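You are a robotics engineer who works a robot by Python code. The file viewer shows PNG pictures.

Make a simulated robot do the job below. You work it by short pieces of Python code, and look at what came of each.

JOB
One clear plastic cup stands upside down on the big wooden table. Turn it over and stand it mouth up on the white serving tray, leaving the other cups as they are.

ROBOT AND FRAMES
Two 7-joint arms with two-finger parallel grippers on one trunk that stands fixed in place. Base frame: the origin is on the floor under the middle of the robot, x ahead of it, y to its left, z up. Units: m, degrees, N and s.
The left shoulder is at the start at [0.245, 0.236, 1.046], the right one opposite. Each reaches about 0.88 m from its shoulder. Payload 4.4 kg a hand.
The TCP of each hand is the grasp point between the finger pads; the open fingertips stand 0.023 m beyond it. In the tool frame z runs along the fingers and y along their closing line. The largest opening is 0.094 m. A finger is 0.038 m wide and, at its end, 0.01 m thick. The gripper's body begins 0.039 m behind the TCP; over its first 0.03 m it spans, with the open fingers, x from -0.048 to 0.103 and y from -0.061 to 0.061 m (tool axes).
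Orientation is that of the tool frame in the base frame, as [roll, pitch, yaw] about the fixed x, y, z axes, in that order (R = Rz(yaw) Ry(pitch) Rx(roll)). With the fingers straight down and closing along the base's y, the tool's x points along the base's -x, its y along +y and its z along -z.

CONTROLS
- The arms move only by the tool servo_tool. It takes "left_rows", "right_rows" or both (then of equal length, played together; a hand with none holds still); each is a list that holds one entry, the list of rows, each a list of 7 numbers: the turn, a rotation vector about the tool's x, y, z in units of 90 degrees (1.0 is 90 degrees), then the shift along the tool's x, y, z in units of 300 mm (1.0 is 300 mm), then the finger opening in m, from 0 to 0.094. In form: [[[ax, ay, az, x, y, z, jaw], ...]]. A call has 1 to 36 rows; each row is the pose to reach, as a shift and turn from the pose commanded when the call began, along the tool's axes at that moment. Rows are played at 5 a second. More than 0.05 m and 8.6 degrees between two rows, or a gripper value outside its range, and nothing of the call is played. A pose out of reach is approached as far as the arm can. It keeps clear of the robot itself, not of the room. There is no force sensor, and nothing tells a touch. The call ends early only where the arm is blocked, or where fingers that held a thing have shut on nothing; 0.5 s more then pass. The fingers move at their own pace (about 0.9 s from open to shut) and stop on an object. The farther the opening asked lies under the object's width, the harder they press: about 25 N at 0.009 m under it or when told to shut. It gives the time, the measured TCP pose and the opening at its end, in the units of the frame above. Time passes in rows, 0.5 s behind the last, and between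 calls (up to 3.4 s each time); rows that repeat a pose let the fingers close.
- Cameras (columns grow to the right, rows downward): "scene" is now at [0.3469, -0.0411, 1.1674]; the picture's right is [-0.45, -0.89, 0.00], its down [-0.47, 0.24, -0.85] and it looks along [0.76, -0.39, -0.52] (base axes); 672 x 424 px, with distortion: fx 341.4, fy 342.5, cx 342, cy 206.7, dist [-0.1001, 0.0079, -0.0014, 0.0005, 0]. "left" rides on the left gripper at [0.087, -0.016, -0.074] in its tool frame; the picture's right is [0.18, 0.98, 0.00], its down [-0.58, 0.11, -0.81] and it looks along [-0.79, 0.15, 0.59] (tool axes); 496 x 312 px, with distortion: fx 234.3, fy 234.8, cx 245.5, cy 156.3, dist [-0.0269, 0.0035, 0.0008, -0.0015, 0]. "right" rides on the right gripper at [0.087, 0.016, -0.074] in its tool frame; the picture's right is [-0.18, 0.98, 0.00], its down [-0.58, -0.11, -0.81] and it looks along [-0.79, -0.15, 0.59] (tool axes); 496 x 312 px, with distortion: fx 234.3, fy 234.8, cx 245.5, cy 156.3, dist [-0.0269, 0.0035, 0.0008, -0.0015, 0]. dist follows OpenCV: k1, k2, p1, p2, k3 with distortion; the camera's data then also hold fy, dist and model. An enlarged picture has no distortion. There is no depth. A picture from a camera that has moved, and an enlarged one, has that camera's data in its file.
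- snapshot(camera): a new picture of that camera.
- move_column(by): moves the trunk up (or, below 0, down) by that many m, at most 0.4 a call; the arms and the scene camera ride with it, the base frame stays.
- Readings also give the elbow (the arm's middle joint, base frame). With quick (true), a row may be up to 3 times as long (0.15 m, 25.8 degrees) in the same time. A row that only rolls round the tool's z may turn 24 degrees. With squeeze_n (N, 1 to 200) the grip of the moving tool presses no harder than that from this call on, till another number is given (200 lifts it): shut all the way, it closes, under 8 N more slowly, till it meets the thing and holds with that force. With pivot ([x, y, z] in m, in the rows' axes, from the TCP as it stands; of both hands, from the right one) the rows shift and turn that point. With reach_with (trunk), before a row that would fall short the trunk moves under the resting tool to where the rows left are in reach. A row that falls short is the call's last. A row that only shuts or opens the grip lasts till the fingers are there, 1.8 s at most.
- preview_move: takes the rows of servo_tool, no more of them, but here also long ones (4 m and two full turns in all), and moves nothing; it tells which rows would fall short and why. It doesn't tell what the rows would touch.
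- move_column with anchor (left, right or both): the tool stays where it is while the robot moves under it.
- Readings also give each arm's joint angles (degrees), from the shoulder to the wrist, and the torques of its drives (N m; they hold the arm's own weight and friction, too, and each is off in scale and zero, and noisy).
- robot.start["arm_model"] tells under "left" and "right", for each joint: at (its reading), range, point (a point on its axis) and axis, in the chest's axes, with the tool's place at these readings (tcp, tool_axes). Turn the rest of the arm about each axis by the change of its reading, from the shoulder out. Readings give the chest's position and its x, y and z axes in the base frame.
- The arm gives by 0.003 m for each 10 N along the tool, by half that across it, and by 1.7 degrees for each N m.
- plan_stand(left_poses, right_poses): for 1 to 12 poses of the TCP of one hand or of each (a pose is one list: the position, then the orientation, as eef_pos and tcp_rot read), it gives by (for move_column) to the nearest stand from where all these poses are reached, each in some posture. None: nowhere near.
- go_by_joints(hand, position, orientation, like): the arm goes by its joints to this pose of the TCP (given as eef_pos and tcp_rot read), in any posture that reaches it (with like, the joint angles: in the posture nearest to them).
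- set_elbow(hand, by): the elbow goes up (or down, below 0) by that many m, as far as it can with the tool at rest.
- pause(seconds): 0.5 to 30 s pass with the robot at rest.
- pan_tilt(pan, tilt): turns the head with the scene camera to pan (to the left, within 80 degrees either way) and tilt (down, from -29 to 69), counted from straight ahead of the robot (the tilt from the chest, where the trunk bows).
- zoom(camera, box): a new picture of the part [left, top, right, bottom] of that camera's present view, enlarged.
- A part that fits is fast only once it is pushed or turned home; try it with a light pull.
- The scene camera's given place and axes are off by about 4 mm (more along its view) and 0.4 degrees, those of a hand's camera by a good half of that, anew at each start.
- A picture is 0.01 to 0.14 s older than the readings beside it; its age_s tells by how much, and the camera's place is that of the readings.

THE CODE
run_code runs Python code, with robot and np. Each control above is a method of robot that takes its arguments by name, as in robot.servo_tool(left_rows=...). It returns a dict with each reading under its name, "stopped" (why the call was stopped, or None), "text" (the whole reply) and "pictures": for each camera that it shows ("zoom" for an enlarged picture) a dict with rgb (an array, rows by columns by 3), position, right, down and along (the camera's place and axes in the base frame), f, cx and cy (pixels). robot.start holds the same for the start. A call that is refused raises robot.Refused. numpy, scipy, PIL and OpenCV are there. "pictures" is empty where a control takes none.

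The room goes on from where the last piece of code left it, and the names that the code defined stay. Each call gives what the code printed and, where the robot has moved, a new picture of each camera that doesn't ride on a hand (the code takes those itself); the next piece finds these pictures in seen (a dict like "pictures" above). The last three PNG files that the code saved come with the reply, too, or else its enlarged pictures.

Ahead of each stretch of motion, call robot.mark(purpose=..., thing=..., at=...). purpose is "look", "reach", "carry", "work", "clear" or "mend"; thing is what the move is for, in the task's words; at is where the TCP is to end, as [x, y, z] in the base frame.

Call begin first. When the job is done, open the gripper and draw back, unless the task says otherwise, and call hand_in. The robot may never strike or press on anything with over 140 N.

Request:
begin()

```text
The code runs in /workdir/runs/start0.
clock: 0.0
left_eef_pos: [0.6182, 0.0013, 0.9489]
left_tcp_rot: [179.9, -0.1, -179.9]
left_gripper_width: 0.0941
left_joint angles: [109.2, 40.4, -47.1, 114.0, 85.2, -115.2, 93.1]
left_joint torques: [18.58, 3.5, 4.69, 0.21, -0.03, 0.32, 0.41]
left_elbow: [0.6017, 0.3143, 0.967]
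right_eef_pos: [0.465, -0.3662, 1.0141]
right_tcp_rot: [180.0, -0.1, 179.9]
right_gripper_width: 0.0942
right_joint angles: [19.9, 89.3, 53.1, 139.6, 113.7, -113.3, 58.4]
right_joint torques: [5.34, 14.48, 7.21, -3.41, 0.02, -0.01, -0.13]
right_elbow: [0.277, -0.6177, 1.0278]
trunk travel left (down, up): [-0.061, 0.328]
chest position: [0.1959, 0.0003, 1.0512]
chest axes: [[0.7702, -0.0002, -0.6378], [0.0002, 1.0, 0.0], [0.6378, -0.0001, 0.7702]]
head pan, tilt: [-26.8, 31.5]
at 0 s; pictures: scene
```

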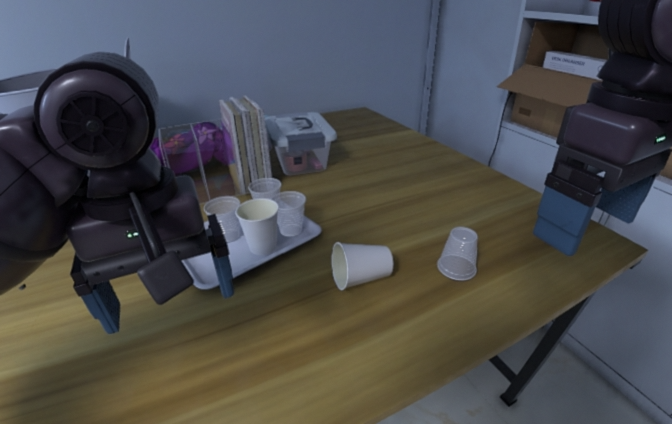

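```python
import json
print(robot.start.keys())
print(robot.start['text'])
print(json.dumps(robot.start['arm_model'],indent=0,default=str)[:6000])
p=robot.start['pictures']['scene']
print({k:v for k,v in p.items() if k!='rgb'})
z1=robot.zoom(camera='scene',box=[400,200,520,300])
z2=robot.zoom(camera='scene',box=[170,160,340,300])
print({k:v for k,v in z1['pictures']['zoom'].items() if k!='rgb'}, z1['pictures']['zoom']['rgb'].shape)
```

```text
dict_keys(['stopped', 'text', 'clock', 'left_eef_pos', 'left_tcp_rot', 'left_gripper_width', 'left_joint angles', 'left_joint torques', 'left_elbow', 'right_eef_pos', 'right_tcp_rot', 'right_gripper_width', 'right_joint angles', 'right_joint torques', 'right_elbow', 'trunk travel left (down, up)', 'chest position', 'chest axes', 'head pan, tilt', 'pictures', 'arm_model'])
clock: 0.0
left_eef_pos: [0.6182, 0.0013, 0.9489]
left_tcp_rot: [179.9, -0.1, -179.9]
left_gripper_width: 0.0941
left_joint angles: [109.2, 40.4, -47.1, 114.0, 85.2, -115.2, 93.1]
left_joint torques: [18.58, 3.5, 4.69, 0.21, -0.03, 0.32, 0.41]
left_elbow: [0.6017, 0.3143, 0.967]
right_eef_pos: [0.465, -0.3662, 1.0141]
right_tcp_rot: [180.0, -0.1, 179.9]
right_gripper_width: 0.0942
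right_joint angles: [19.9, 89.3, 53.1, 139.6, 113.7, -113.3, 58.4]
right_joint torques: [5.34, 14.48, 7.21, -3.41, 0.02, -0.01, -0.13]
right_elbow: [0.277, -0.6177, 1.0278]
trunk travel left (down, up): [-0.061, 0.328]
chest position: [0.1959, 0.0003, 1.0512]
chest axes: [[0.7702, -0.0002, -0.6378], [0.0002, 1.0, 0.0], [0.6378, -0.0001, 0.7702]]
head pan, tilt: [-26.8, 31.5]
{
"left": {
"at": [
109.15,
40.37,
-47.14,
114.03,
85.21,
-115.17,
93.07
],
"range": [
[
-66.0,
170.0
],
[
-23.0,
147.0
],
[
-147.0,
147.0
],
[
2.0,
144.0
],
[
-164.0,
164.0
],
[
-115.0,
115.0
],
[
-172.0,
172.0
]
],
"point": [
[
0.02,
0.1708,
0.0
],
[
0.0406,
0.2362,
0.0277
],
[
0.1382,
0.2684,
0.0732
],
[
0.3673,
0.3163,
0.1952
],
[
0.359,
0.2136,
0.2462
],
[
0.2865,
0.0012,
0.3159
],
[
0.3216,
0.0012,
0.2736
]
],
"axis": [
[
0.0,
-0.9553,
-0.2955
],
[
-0.3281,
-0.2792,
0.9025
],
[
-0.8684,
-0.2869,
-0.4045
],
[
0.4935,
-0.4187,
-0.7623
],
[
0.3085,
0.9038,
-0.2967
],
[
-0.7692,
0.0535,
-0.6368
],
[
-0.6377,
0.0,
0.7703
]
],
"slides": [
false,
false,
false,
false,
false,
false,
false
],
"tcp": [
0.3898,
0.0012,
0.1912
],
"tool_axes": [
[
-0.7703,
0.0,
-0.6377
],
[
0.0,
1.0,
0.0
],
[
0.6377,
0.0,
-0.7703
]
]
},
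"right": {
"at": [
19.85,
89.33,
53.09,
139.64,
113.68,
-113.29,
58.4
],
"range": [
[
-66.0,
170.0
],
[
-23.0,
147.0
],
[
-147.0,
147.0
],
[
2.0,
144.0
],
[
-164.0,
164.0
],
[
-115.0,
115.0
],
[
-172.0,
172.0
]
],
"point": [
[
0.02,
-0.1708,
0.0
],
[
0.0274,
-0.2444,
0.0012
],
[
0.0391,
-0.3561,
0.0019
],
[
0.0761,
-0.6156,
0.0335
],
[
0.0988,
-0.5486,
0.1243
],
[
0.1268,
-0.3648,
0.268
],
[
0.1619,
-0.3648,
0.2256
]
],
"axis": [
[
0.0,
-0.9553,
0.2955
],
[
-0.9406,
-0.1003,
-0.3244
],
[
0.1041,
-0.9945,
0.0058
],
[
-0.9462,
-0.0973,
0.3087
],
[
0.1191,
0.7821,
0.6116
],
[
0.6556,
-0.5246,
0.5431
],
[
0.6378,
-0.0004,
-0.7702
]
],
"slides": [
false,
false,
false,
false,
false,
false,
false
],
"tcp": [
0.2301,
-0.3648,
0.1432
],
"tool_axes": [
[
-0.7702,
0.0007,
-0.6378
],
[
0.0008,
1.0,
0.0002
],
[
0.6378,
-0.0004,
-0.7702
]
]
}
}
{'position': array([ 0.3469, -0.0411,  1.1674]), 'right': array([-0.4518, -0.8921,  0.    ]), 'down': array([-0.4657,  0.2358, -0.8529]), 'along': array([ 0.7609, -0.3853, -0.522 ]), 'f': 341.4, 'cx': 342.0, 'cy': 206.7, 'fy': 342.5, 'dist': array([-0.1001,  0.0079, -0.0014,  0.0005,  0.    ]), 'model': 'radial', 'age_s': 0.08}
{'position': array([ 0.3469, -0.0411,  1.1674]), 'right': array([-0.4518, -0.8921,  0.    ]), 'down': array([-0.4657,  0.2358, -0.8529]), 'along': array([ 0.7609, -0.3853, -0.522 ]), 'f': 1393.8, 'cx': -159.8, 'cy': 27.3, 'age_s': 0.08} (422, 672, 3)
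at 0 s; pictures: 002_zoom.png, 003_zoom.png
```

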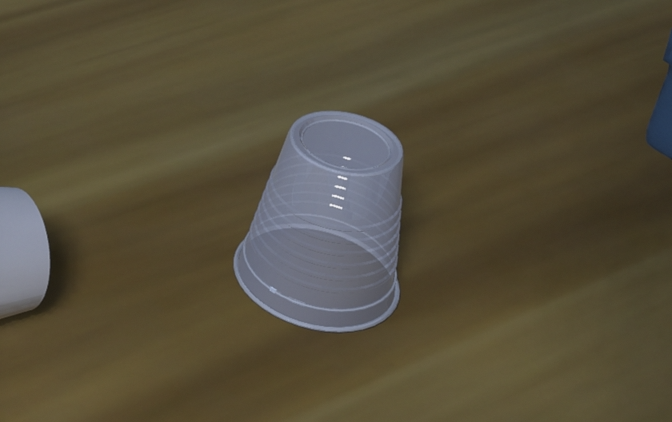

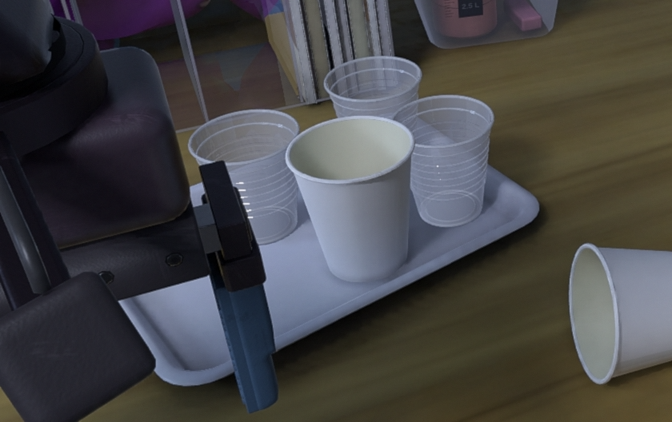

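```python
from PIL import Image
import cv2
def save(p,name,s=2):
    im=Image.fromarray(p['rgb']); im=im.resize((im.width*s,im.height*s),Image.LANCZOS); im.save(name)
sl=robot.snapshot(camera='left'); sr=robot.snapshot(camera='right')
L0=sl['pictures']['left'];R0=sr['pictures']['right']
S0=robot.start['pictures']['scene']
for p in (L0,R0): print({k:v for k,v in p.items() if k!='rgb'})
save(L0,'L0.png');save(R0,'R0.png');save(S0,'S0.png')
```

```text
{'position': array([ 0.5316, -0.0153,  1.0234]), 'right': array([-1.835e-01,  9.830e-01,  4.000e-04]), 'down': array([0.5816, 0.1082, 0.8062]), 'along': array([ 0.7925,  0.1482, -0.5916]), 'f': 234.3, 'cx': 245.5, 'cy': 156.3, 'fy': 234.8, 'dist': array([-0.0269,  0.0035,  0.0008, -0.0015,  0.    ]), 'model': 'radial', 'age_s': 0.079}
{'position': array([ 0.3764, -0.349 ,  1.0872]), 'right': array([ 0.1859,  0.9825, -0.0011]), 'down': array([ 0.5816, -0.1092,  0.806 ]), 'along': array([ 0.7919, -0.1505, -0.5918]), 'f': 234.3, 'cx': 245.5, 'cy': 156.3, 'fy': 234.8, 'dist': array([-0.0269,  0.0035,  0.0008, -0.0015,  0.    ]), 'model': 'radial', 'age_s': 0.071}
at 0 s; pictures: L0.png, R0.png, S0.png
```

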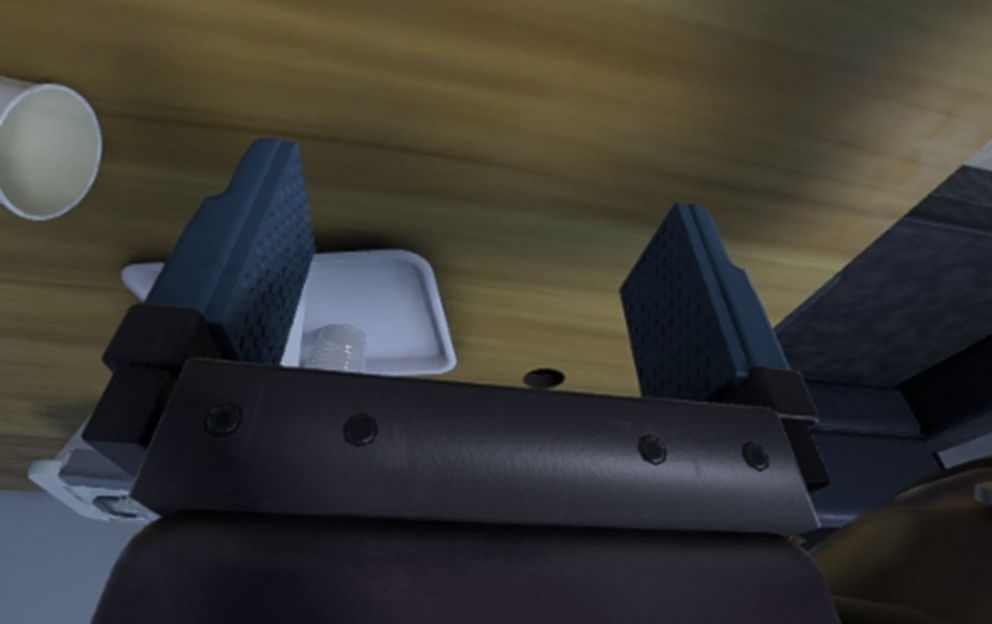

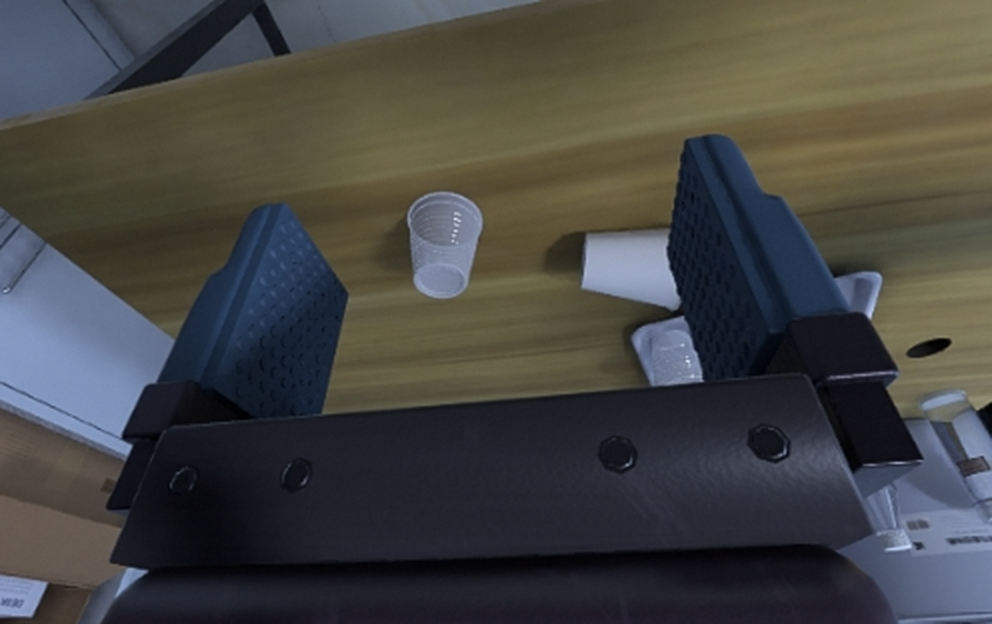

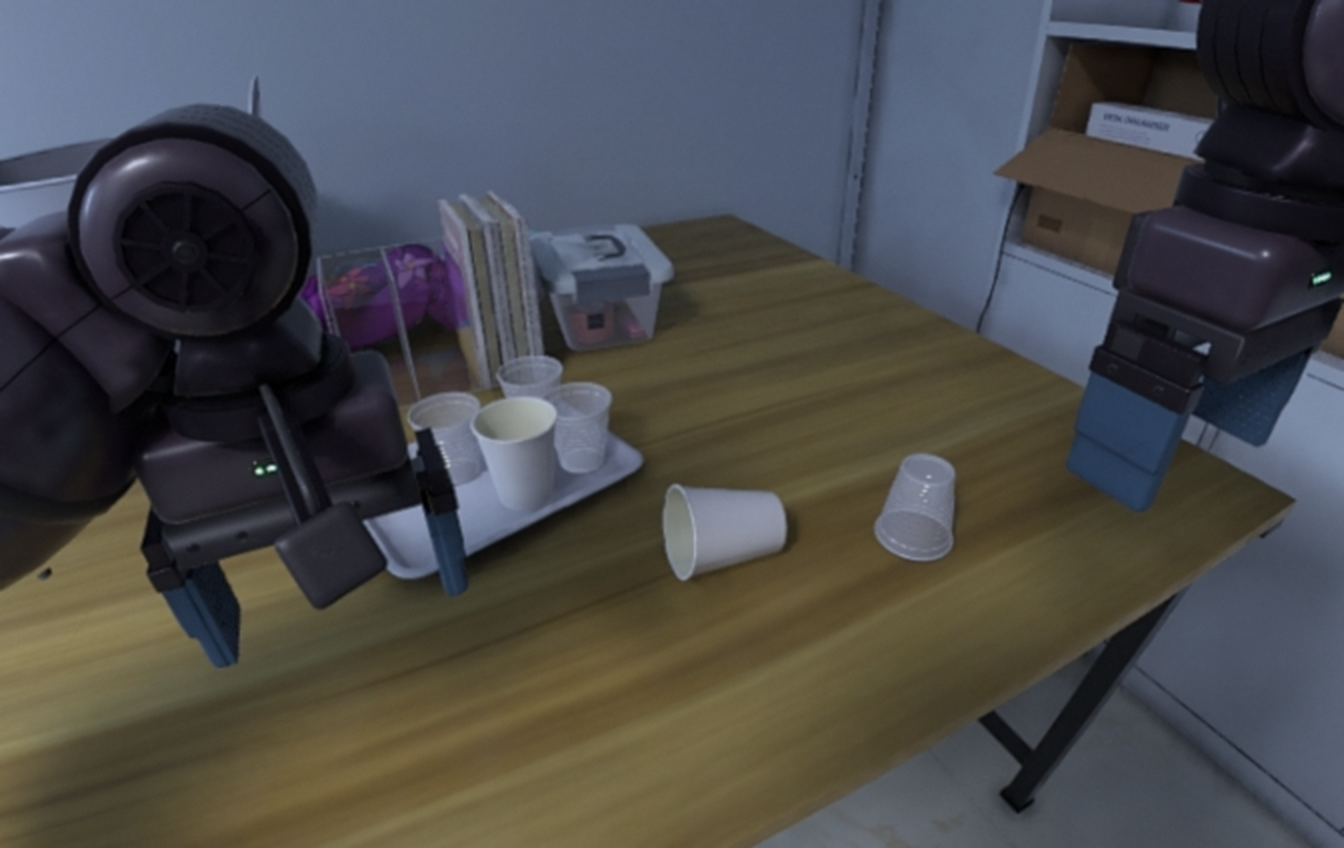

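```python
Z1=z1['pictures']['zoom'];Z2=z2['pictures']['zoom']
Z3=robot.zoom(camera='right',box=[177,90,267,155])['pictures']['zoom']
Z4=robot.zoom(camera='left',box=[140,110,300,205])['pictures']['zoom']
for p in (Z3,Z4): print({k:v for k,v in p.items() if k!='rgb'},p['rgb'].shape)
save(Z1,'Z1.png');save(Z3,'Z3.png');save(Z4,'Z4.png')
```

```text
{'position': array([ 0.3764, -0.349 ,  1.0872]), 'right': array([ 0.1859,  0.9825, -0.0011]), 'down': array([ 0.5816, -0.1092,  0.806 ]), 'along': array([ 0.7919, -0.1505, -0.5918]), 'f': 1120.4, 'cx': 360.5, 'cy': 317.5, 'age_s': 0.071} (312, 496, 3)
{'position': array([ 0.5316, -0.0153,  1.0234]), 'right': array([-1.835e-01,  9.830e-01,  4.000e-04]), 'down': array([0.5816, 0.1082, 0.8062]), 'along': array([ 0.7925,  0.1482, -0.5916]), 'f': 723.3, 'cx': 327.1, 'cy': 152.2, 'age_s': 0.079} (312, 496, 3)
at 0 s; pictures: Z1.png, Z3.png, Z4.png
```

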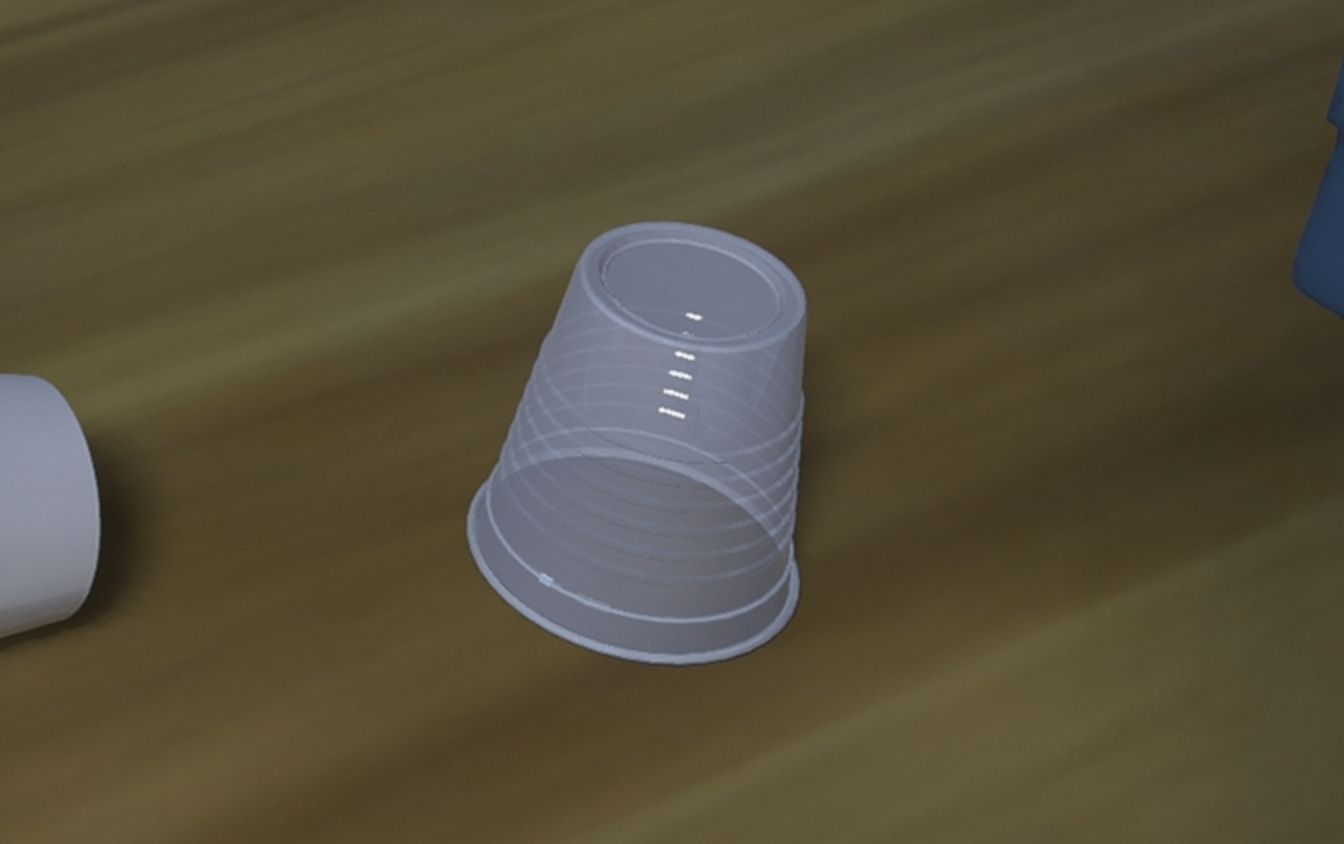

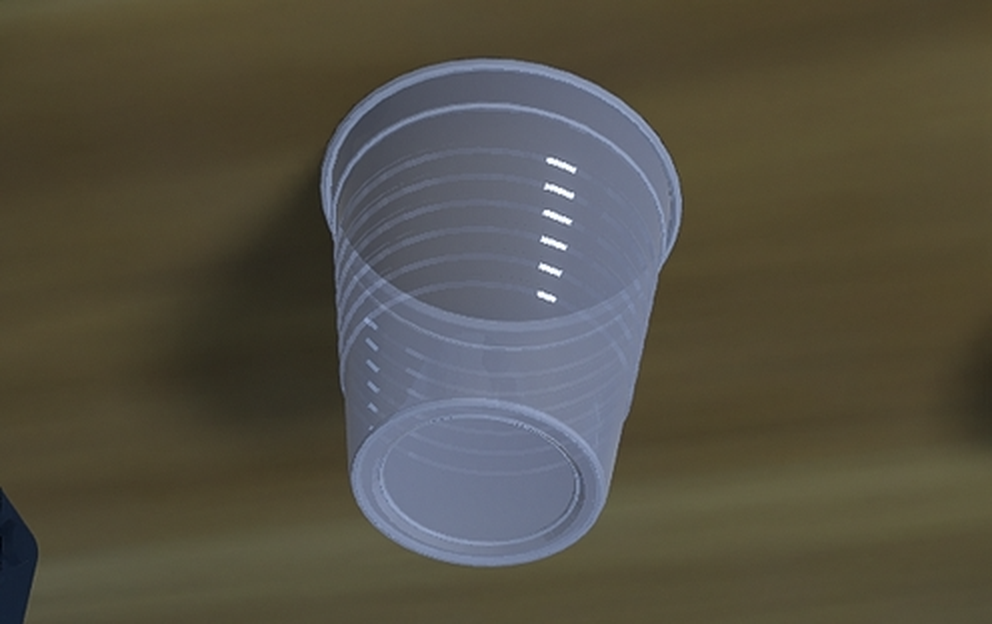

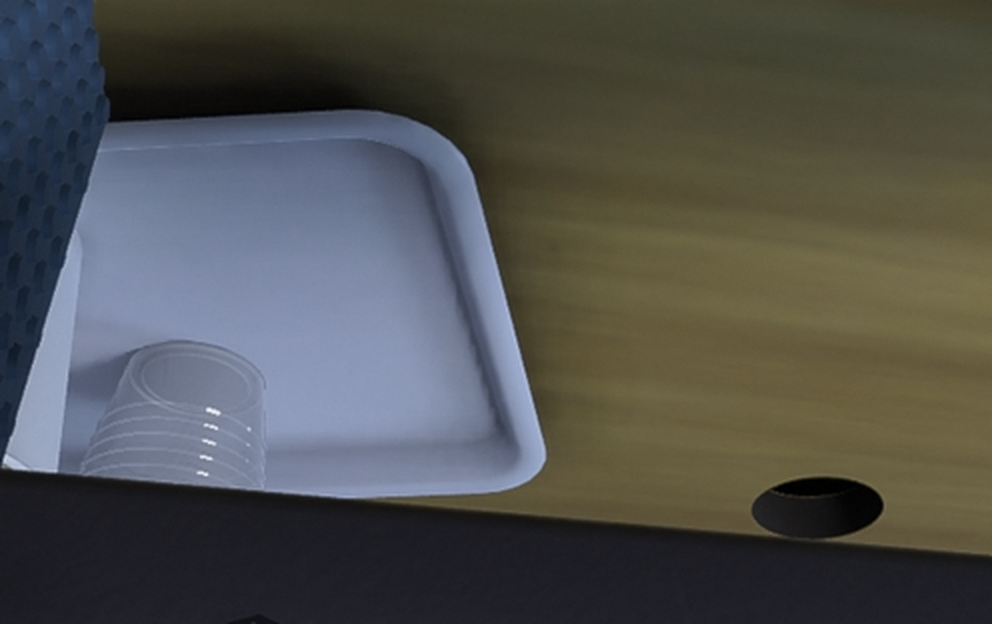

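```python
from scipy.optimize import least_squares
from scipy.spatial.transform import Rotation as Rot, Slerp
def camR(p): return np.array([p['right'],p['down'],p['along']])
def proj(p,X):
    X=np.atleast_2d(X); c=(X-p['position'])@camR(p).T
    x=c[:,0]/c[:,2];y=c[:,1]/c[:,2]
    if 'dist' in p:
        k1,k2,p1,p2,k3=p['dist'];r2=x*x+y*y;rad=1+k1*r2+k2*r2**2+k3*r2**3
        x,y=x*rad+2*p1*x*y+p2*(r2+2*x*x),y*rad+p1*(r2+2*y*y)+2*p2*x*y
    return np.c_[p['f']*x+p['cx'],p.get('fy',p['f'])*y+p['cy']]
def ray(p,uv):
    uv=np.array(uv,float).reshape(-1,1,2)
    K=np.array([[p['f'],0,p['cx']],[0,p.get('fy',p['f']),p['cy']],[0,0,1]])
    n=cv2.undistortPoints(uv,K,np.array(p.get('dist',np.zeros(5)),float)).reshape(-1,2)
    d=np.c_[n,np.ones(len(n))]@camR(p)
    return d/np.linalg.norm(d,axis=1)[:,None]
def onz(p,uv,z):
    d=ray(p,uv);t=(z-p['position'][2])/d[:,2]
    return p['position']+d*t[:,None]
def tri(obs):
    A=np.zeros((3,3));b=np.zeros(3)
    for p,uv in obs:
        d=ray(p,uv)[0];M=np.eye(3)-np.outer(d,d);A+=M;b+=M@p['position']
    X=np.linalg.solve(A,b)
    return X,[np.linalg.norm(np.cross(ray(p,uv)[0],X-p['position'])) for p,uv in obs]
def h2(a): return (np.array(a,float)+0.5)/2-0.5
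rim1=h2([(468,525),(480,570),(530,622),(600,655),(680,665),(750,652),(790,617),(799,585),(480,490)])
top1=h2([(660,222),(600,238),(581,272),(806,305),(780,257),(720,230),(715,353),(640,333)])
rim3=h2([(490,58),(400,78),(340,128),(322,185),(682,205),(650,123),(580,73),(510,331),(400,296),(620,303)])
top3=h2([(351,475),(609,490),(490,567),(480,398),(400,541),(570,546)])
def res(v):
    x,y,z,R,h,r=v;o=[]
    for p,pts,zz,rr in((Z1,rim1,z+0.001,R),(Z3,rim3,z+0.001,R),(Z1,top1,z+h,r),(Z3,top3,z+h,r)):
        P=onz(p,pts,zz);o+=list(np.hypot(P[:,0]-x,P[:,1]-y)-rr)
    return np.array(o)
s=least_squares(res,[0.6,-0.4,0.75,0.035,0.08,0.022]);print(s.x,np.round(s.fun*1000,1))
for p,a,b in((Z1,rim1,top1),(Z3,rim3,top3)):
  for z in (0.74,0.76,0.78):
    def r2(v):
        x,y,R,h,r=v;o=[]
        for pts,zz,rr in((a,z+.001,R),(b,z+h,r)):
            P=onz(p,pts,zz);o+=list(np.hypot(P[:,0]-x,P[:,1]-y)-rr)
        return np.array(o)
    t=least_squares(r2,[0.6,-0.4,0.035,0.08,0.022]);print(z,t.x.round(4))
# hole in table
print('hole',tri([(Z4,h2((817,508))),(R0,h2((929,348)))]))
print('hole',tri([(Z4,h2((817,508))),(R0,h2((929,348))),(S0,h2((38,572)))]))
print('table corner S0',onz(S0,h2((1295,499)),s.x[2]))
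```

```text
[ 0.68213401 -0.45298062  0.73883839  0.03737952  0.07577676  0.02407768] [-2.2 -0.6  1.4  2.4  2.1  1.8  0.7  0.1 -3.1 -1.6 -1.7 -1.1 -0.  -0.6
 -1.  -0.9  2.4  0.8  1.1 -3.4 -3.4 -1.6 -0.  -0.6 -2.5  2.6  1.4  0.3
  0.3  4.7 -3.5  2.9  2.9]
0.74 [-244.8255  327.3317  409.5119    0.4274  409.0018]
0.76 [-2.932436e+02  3.919737e+02  4.902524e+02  4.074000e-01  4.897663e+02]
0.78 [ 0.6469 -0.4118  0.0326  0.0692  0.0212]
0.74 [ 0.6827 -0.453   0.0372  0.3472  0.3235]
0.76 [ 0.665  -0.447   0.0351  0.3272  0.3048]
0.78 [ 0.6473 -0.4409  0.0329  0.0686  0.0213]
hole (array([1.00548465, 0.13671262, 0.75746256]), [np.float64(0.0003128154081134993), np.float64(0.00031281540811312303)])
hole (array([0.96754636, 0.18038834, 0.77228517]), [np.float64(0.05328101403680836), np.float64(0.05902639459667295), np.float64(0.11083498743317065)])
table corner S0 [[ 0.51625961 -0.86438794  0.73883839]]
at 0 s; pictures: none, as the robot has not moved
```

```python
Z5=robot.zoom(camera='right',box=[400,125,490,190])['pictures']['zoom']
Z6=robot.zoom(camera='right',box=[270,105,380,200])['pictures']['zoom']
save(Z5,'Z5.png');save(Z6,'Z6.png');save(Z2,'Z2.png')
```

```text
at 0 s; pictures: Z5.png, Z6.png, Z2.png
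```

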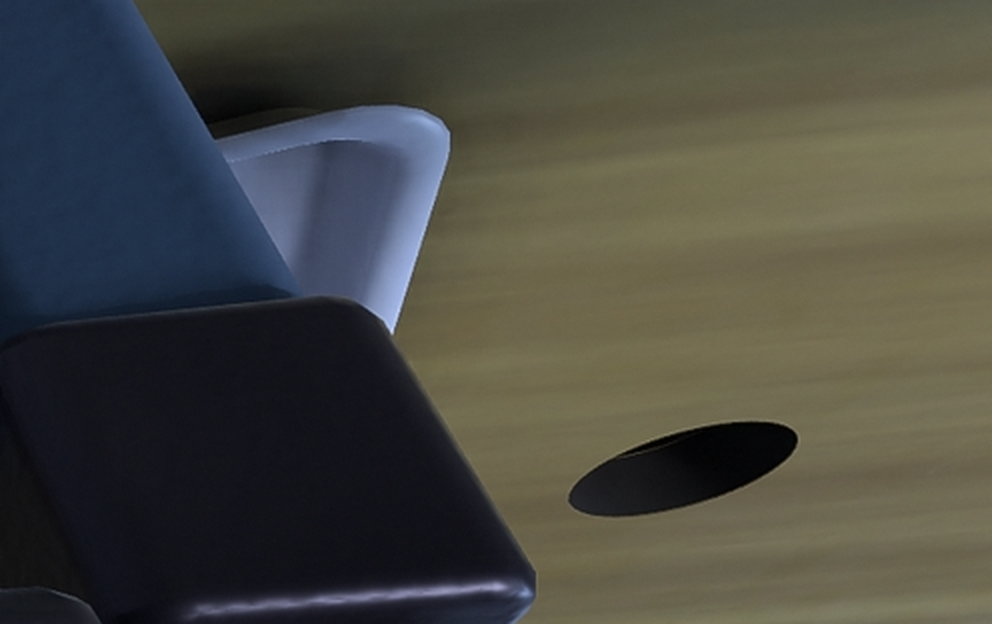

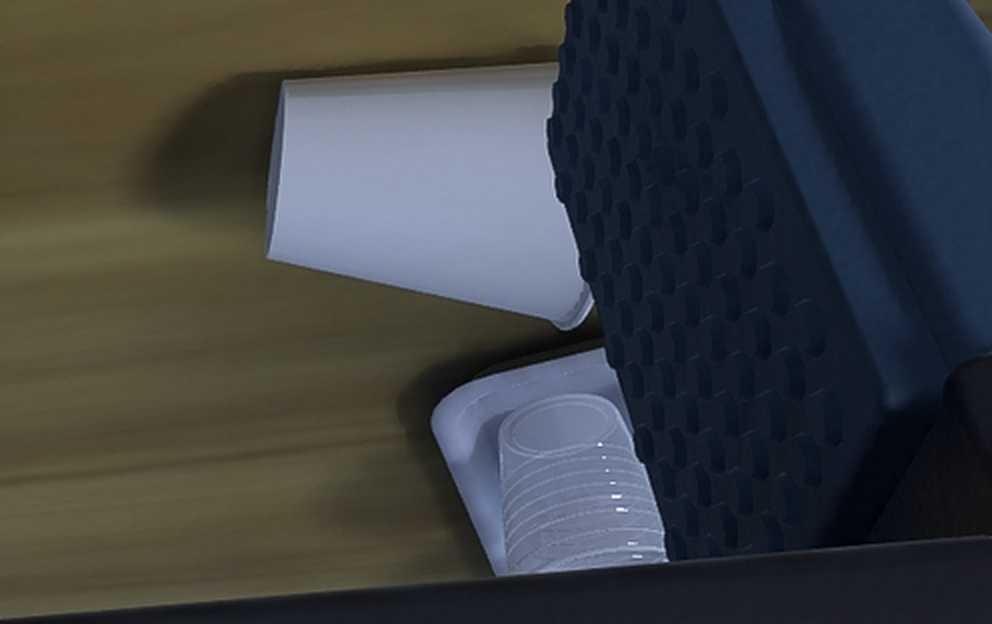

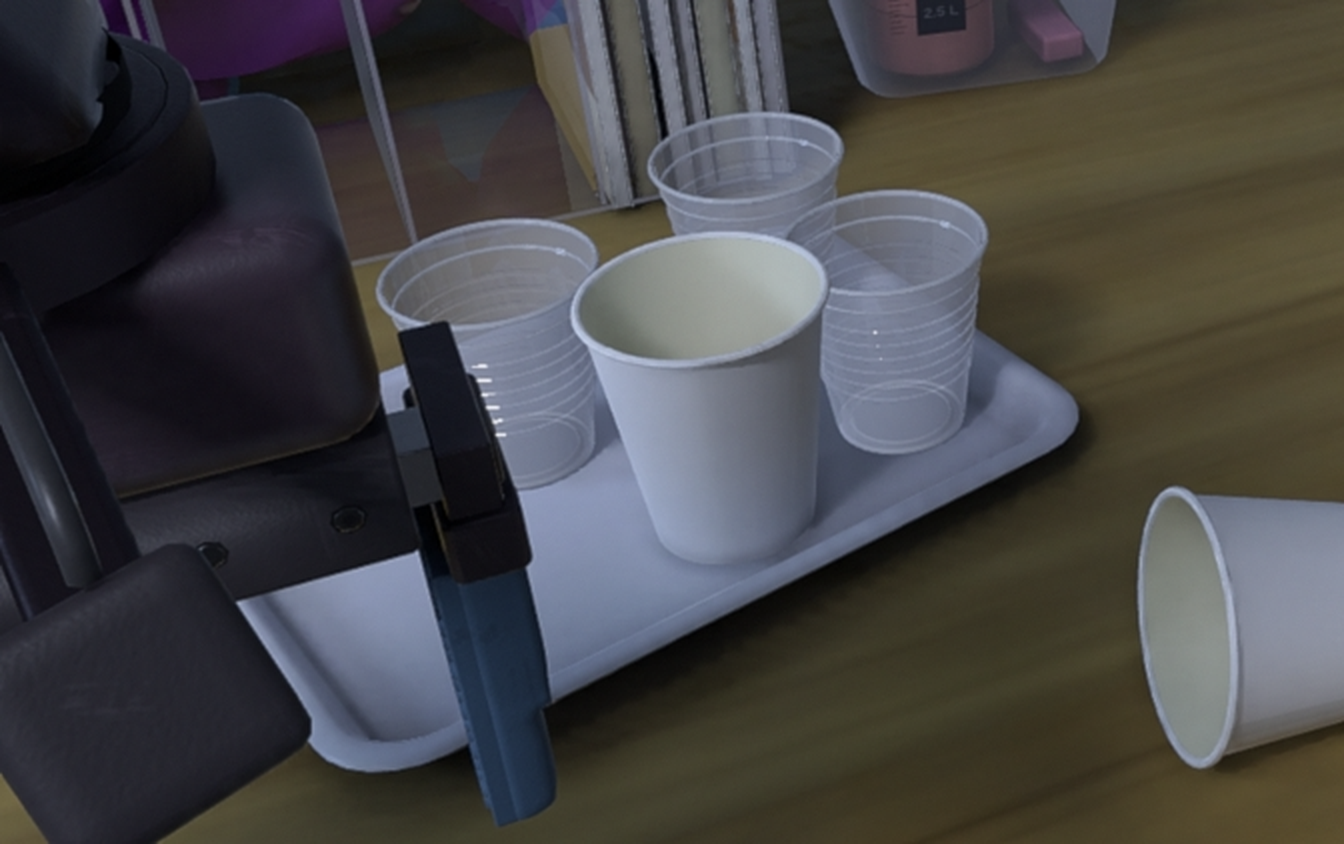

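```python
print('hole',tri([(Z4,h2((817.5,507.5))),(Z5,h2((683,468.5)))]))
print('cupA base',tri([(Z4,h2((198,380))),(Z2,h2((528,448)))]))
print('cupC base',tri([(Z6,h2((562,425))),(Z2,h2((899,414)))]))
def topview(p,z,x0=0.45,x1=1.15,y0=-0.6,y1=0.25,s=1400):
    xs=np.arange(x1,x0,-1/s);ys=np.arange(y1,y0,-1/s)
    Y,X=np.meshgrid(ys,xs)
    P=np.c_[X.ravel(),Y.ravel(),np.full(X.size,z)]
    uv=proj(p,P); c=(P-p['position'])@camR(p).T
    uv[(c[:,2]<0.01)|(np.hypot(c[:,0],c[:,1])>1.5*c[:,2])]=-10
    uv=uv.astype(np.float32).reshape(X.shape+(2,))
    im=cv2.remap(p['rgb'],uv[...,0],uv[...,1],cv2.INTER_LINEAR)
    for x in np.arange(np.ceil(x0*20)/20,x1,0.05):
        r=int((x1-x)*s);cv2.line(im,(0,r),(im.shape[1],r),(255,0,0),1);cv2.putText(im,'%.2f'%x,(2,r-2),0,0.4,(255,255,0))
    for y in np.arange(np.ceil(y0*20)/20,y1,0.05):
        c=int((y1-y)*s);cv2.line(im,(c,0),(c,im.shape[0]),(255,0,0),1);cv2.putText(im,'%.2f'%y,(c+2,12),0,0.4,(255,255,0))
    return im
kw=dict(x0=0.72,x1=1.08,y0=-0.35,y1=0.1,s=1500)
a=np.vstack([np.hstack([topview(Z2,0.765,**kw),topview(Z4,0.765,**kw)]),np.hstack([topview(R0,0.765,**kw),topview(L0,0.765,**kw)])])
Image.fromarray(a).save('top.png')
```

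```text
hole (array([1.00567681, 0.13693659, 0.75738117]), [np.float64(8.248165395902394e-05), np.float64(8.248165395918365e-05)])
cupA base (array([ 0.90632513, -0.08240341,  0.78832476]), [np.float64(0.0010127586239108252), np.float64(0.001012758623910858)])
cupC base (array([ 0.92604639, -0.21175823,  0.74987312]), [np.float64(0.002503572411551913), np.float64(0.002503572411552027)])
at 0 s; pictures: top.png
```

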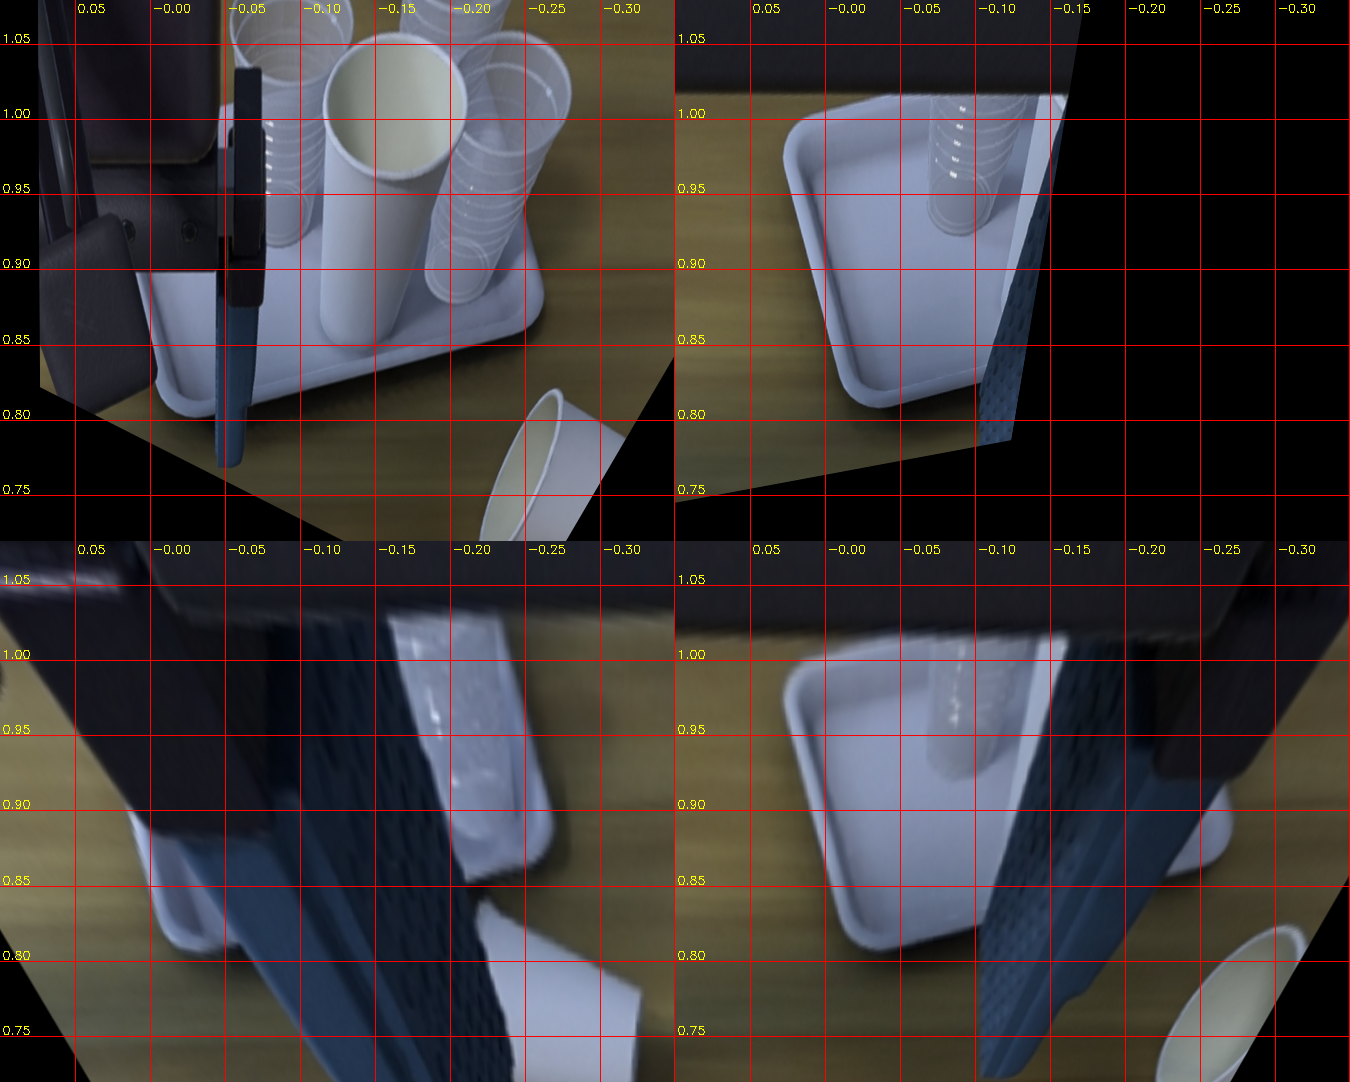

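```python
kw=dict(x0=0.35,x1=1.35,y0=-0.7,y1=0.7,s=480)
a=np.vstack([np.hstack([topview(S0,0.755,**kw),topview(L0,0.755,**kw)]),np.hstack([topview(R0,0.755,**kw),topview(R0,0.755,**kw)*0])])
Image.fromarray(a).save('top.png')
Z7=robot.zoom(camera='left',box=[336,60,496,290])['pictures']['zoom']
Image.fromarray(Z7['rgb'][::-1,::-1]).resize((992,624)).save('Z7.png')
AM=robot.start['arm_model']
st=robot.start
def chest(st): 
    return np.array(st['chest position']),np.array(st['chest axes']).T
def fk(h,q,st=None,full=False):
    st=st or robot.start
    m=AM[h];R=np.eye(3);t=np.zeros(3);pts=[]
    for i in range(7):
        p=np.array(m['point'][i]);a=np.array(m['axis'][i]);a=a/np.linalg.norm(a)
        pts.append(R@p+t)
        Ri=Rot.from_rotvec(a*np.radians(q[i]-m['at'][i])).as_matrix()
        t=R@(p-Ri@p)+t;R=R@Ri
    cp,cR=chest(st)
    P=cp+cR@(R@np.array(m['tcp'])+t);Rt=cR@R@np.array(m['tool_axes']).T
    if full: return P,Rt,np.array([cp+cR@p for p in pts])
    return P,Rt
for h in('left','right'):
    P,Rt,pts=fk(h,AM[h]['at'],full=True);print(h,P.round(4),Rt.round(3),pts.round(3),sep='\n')
```

```text
left
[0.6181 0.0014 0.9498]
[[-1.  0. -0.]
 [ 0.  1. -0.]
 [ 0.  0. -1.]]
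[[2.110e-01 1.710e-01 1.038e+00]
 [2.450e-01 2.360e-01 1.047e+00]
 [3.490e-01 2.690e-01 1.019e+00]
 [6.030e-01 3.170e-01 9.670e-01]
 [6.290e-01 2.140e-01 1.012e+00]
 [6.180e-01 1.000e-03 1.112e+00]
 [6.180e-01 1.000e-03 1.057e+00]]
right
[ 0.4644 -0.3646  1.0147]
[[-1.     0.001 -0.   ]
 [ 0.001  1.    -0.   ]
 [-0.    -0.    -1.   ]]
[[ 0.211 -0.171  1.038]
 [ 0.218 -0.244  1.035]
 [ 0.227 -0.356  1.028]
 [ 0.276 -0.615  1.028]
 [ 0.351 -0.548  1.084]
 [ 0.464 -0.365  1.177]
 [ 0.464 -0.365  1.122]]
at 0 s; pictures: top.png, Z7.png
```

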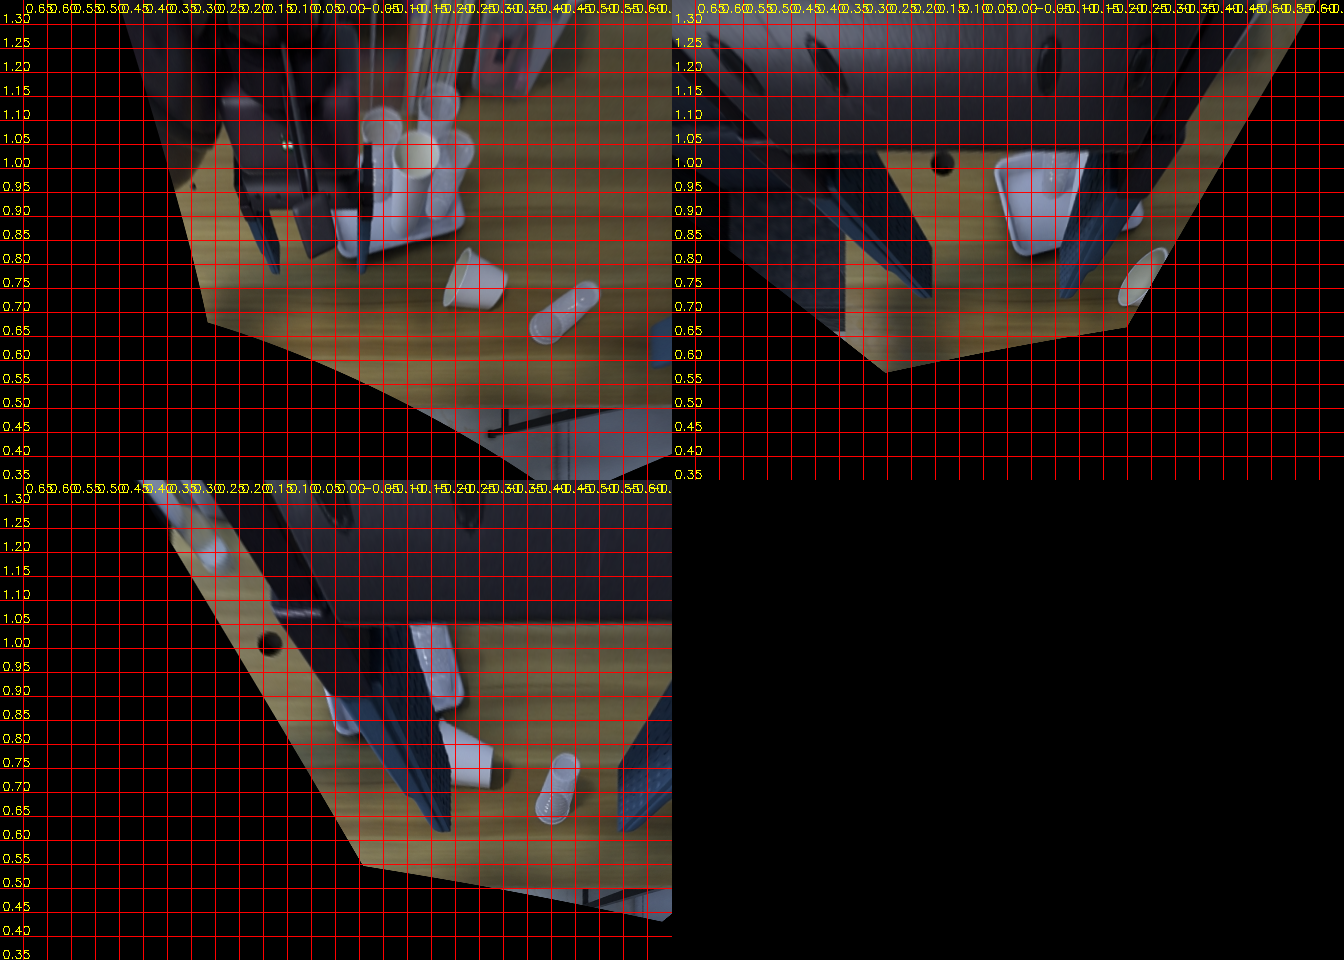

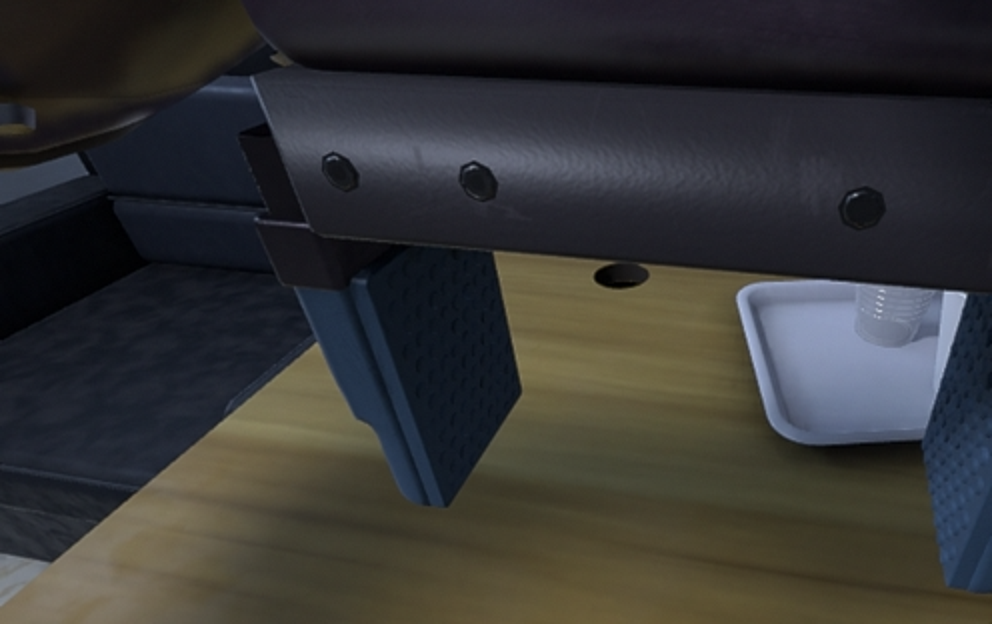

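```python
def RPY(e): return Rot.from_euler('xyz',e,degrees=True)
def Rz(a): return Rot.from_euler('z',a,degrees=True)
def Rx(a): return Rot.from_euler('x',a,degrees=True)
DOWN=RPY([180,0,180])
cur={h:(np.array(st[h+'_eef_pos']),RPY(st[h+'_tcp_rot'])) for h in('left','right')}
def rows(h,poses,base=None):
    p0,r0=base or cur[h];out=[]
    for p,r,j in poses:
        rv=(r0.inv()*r).as_rotvec(degrees=True)/90; sh=r0.inv().apply(np.array(p)-p0)/0.3
        out.append([float(x) for x in (*rv,*sh,j)])
    return [out]
cup=np.array([0.672,-0.449])
H=np.array([0.66,-0.16,0.97])
Rr=Rx(90)*DOWN;Rl=Rx(-90)*DOWN
pr=[([*cup,0.90],DOWN,0.08),([*cup,0.815],DOWN,0.08),([*cup,0.90],DOWN,0.055),(H+[0,-0.03,0],Rr,0.055),(H+[0,-0.03,0],Rr,0.055),(H+[0,-0.15,0],Rr,0.08),(H+[0,-0.15,0],Rr,0.08),(H+[0,-0.15,0],Rr,0.08)]
l0=(cur['left'][0],cur['left'][1],0.094)
pl=[l0,l0,l0,(H+[0,0.10,0],Rl,0.094),(H+[0,0.03,0],Rl,0.094),(H+[0,0.03,0],Rl,0.07),([0.875,-0.048,0.92],Rz(-62)*DOWN,0.07),([0.875,-0.048,0.82],Rz(-62)*DOWN,0.07)]
r=robot.preview_move(left_rows=rows('left',pl),right_rows=rows('right',pr));print(r['text'])
def ik(h,P,R,q0,st=None,w=0.002):
    lo,hi=np.array(AM[h]['range']).T
    q0=np.clip(q0,lo+.01,hi-.01)
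    def f(q):
        p,Rm=fk(h,q,st);return np.r_[(p-P)*10,Rot.from_matrix(Rm@R.as_matrix().T).as_rotvec(),w*np.radians(q-q0)]
    s=least_squares(f,q0,bounds=(lo,hi));return s.x,np.abs(s.fun[:6]).max()
for h,pp in(('right',pr),('left',pl)):
    q=np.array(AM[h]['at'])
    for P,R,j in pp:
        q,e=ik(h,np.array(P),R,q);print(h,np.round(P,3),q.round(0),round(e,4),fk(h,q,full=True)[2][3].round(3))
```

```text
right hand would fall short: row 4, 5, 6, 7, 8 (row 4: joint 1, 5 at its end (1 is at the shoulder); short by 0.078 m and 27.0 degrees; another posture of the arm reaches the last pose; with reach_with the robot looks for a place from which the rows are in reach)
right [ 0.672 -0.449  0.9  ] [-11. 118.  39. 101. 108. -72.  26.] 0.0 [ 0.361 -0.566  1.161]
right [ 0.672 -0.449  0.815] [-22. 124.  36. 100. 108. -57.  26.] 0.0 [ 0.394 -0.549  1.159]
right [ 0.672 -0.449  0.9  ] [-12. 118.  41. 101. 107. -72.  26.] 0.0 [ 0.36  -0.567  1.159]
right [ 0.66 -0.19  0.97] [-66. 123. 100. 110. 164. -41.   6.] 0.3921 [ 0.4   -0.558  1.107]
right [ 0.66 -0.19  0.97] [-66. 123. 100. 110. 164. -41.   6.] 0.3921 [ 0.4   -0.558  1.107]
right [ 0.66 -0.31  0.97] [-66. 115.  97. 101. 164. -60.   0.] 0.4854 [ 0.352 -0.58   1.124]
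right [ 0.66 -0.31  0.97] [-66. 115.  97. 101. 164. -60.   0.] 0.4854 [ 0.352 -0.58   1.124]
right [ 0.66 -0.31  0.97] [-66. 115.  97. 101. 164. -60.   0.] 0.4854 [ 0.352 -0.58   1.124]
left [0.618 0.001 0.949] [ 109.   40.  -47.  114.   85. -115.   93.] 0.0 [0.603 0.317 0.968]
left [0.618 0.001 0.949] [ 109.   40.  -47.  114.   85. -115.   93.] 0.0 [0.603 0.317 0.968]
left [0.618 0.001 0.949] [ 109.   40.  -47.  114.   85. -115.   93.] 0.0 [0.603 0.317 0.968]
left [ 0.66 -0.06  0.97] [ 72.  19. -12. 113.  85. -61.  56.] 0.0 [0.465 0.274 0.74 ]
left [ 0.66 -0.13  0.97] [ 76.  13. -18. 108.  79. -57.  57.] 0.0 [0.477 0.225 0.748]
left [ 0.66 -0.13  0.97] [ 76.  13. -18. 108.  79. -57.  57.] 0.0 [0.477 0.225 0.748]
left [ 0.875 -0.048  0.92 ] [ 122.   21.  -49.   44.   65. -103.  -17.] 0.0 [0.615 0.172 1.017]
left [ 0.875 -0.048  0.82 ] [115.  19. -51.  43.  62. -95. -18.] 0.0 [0.607 0.171 0.967]
at 0 s; pictures: scene
```

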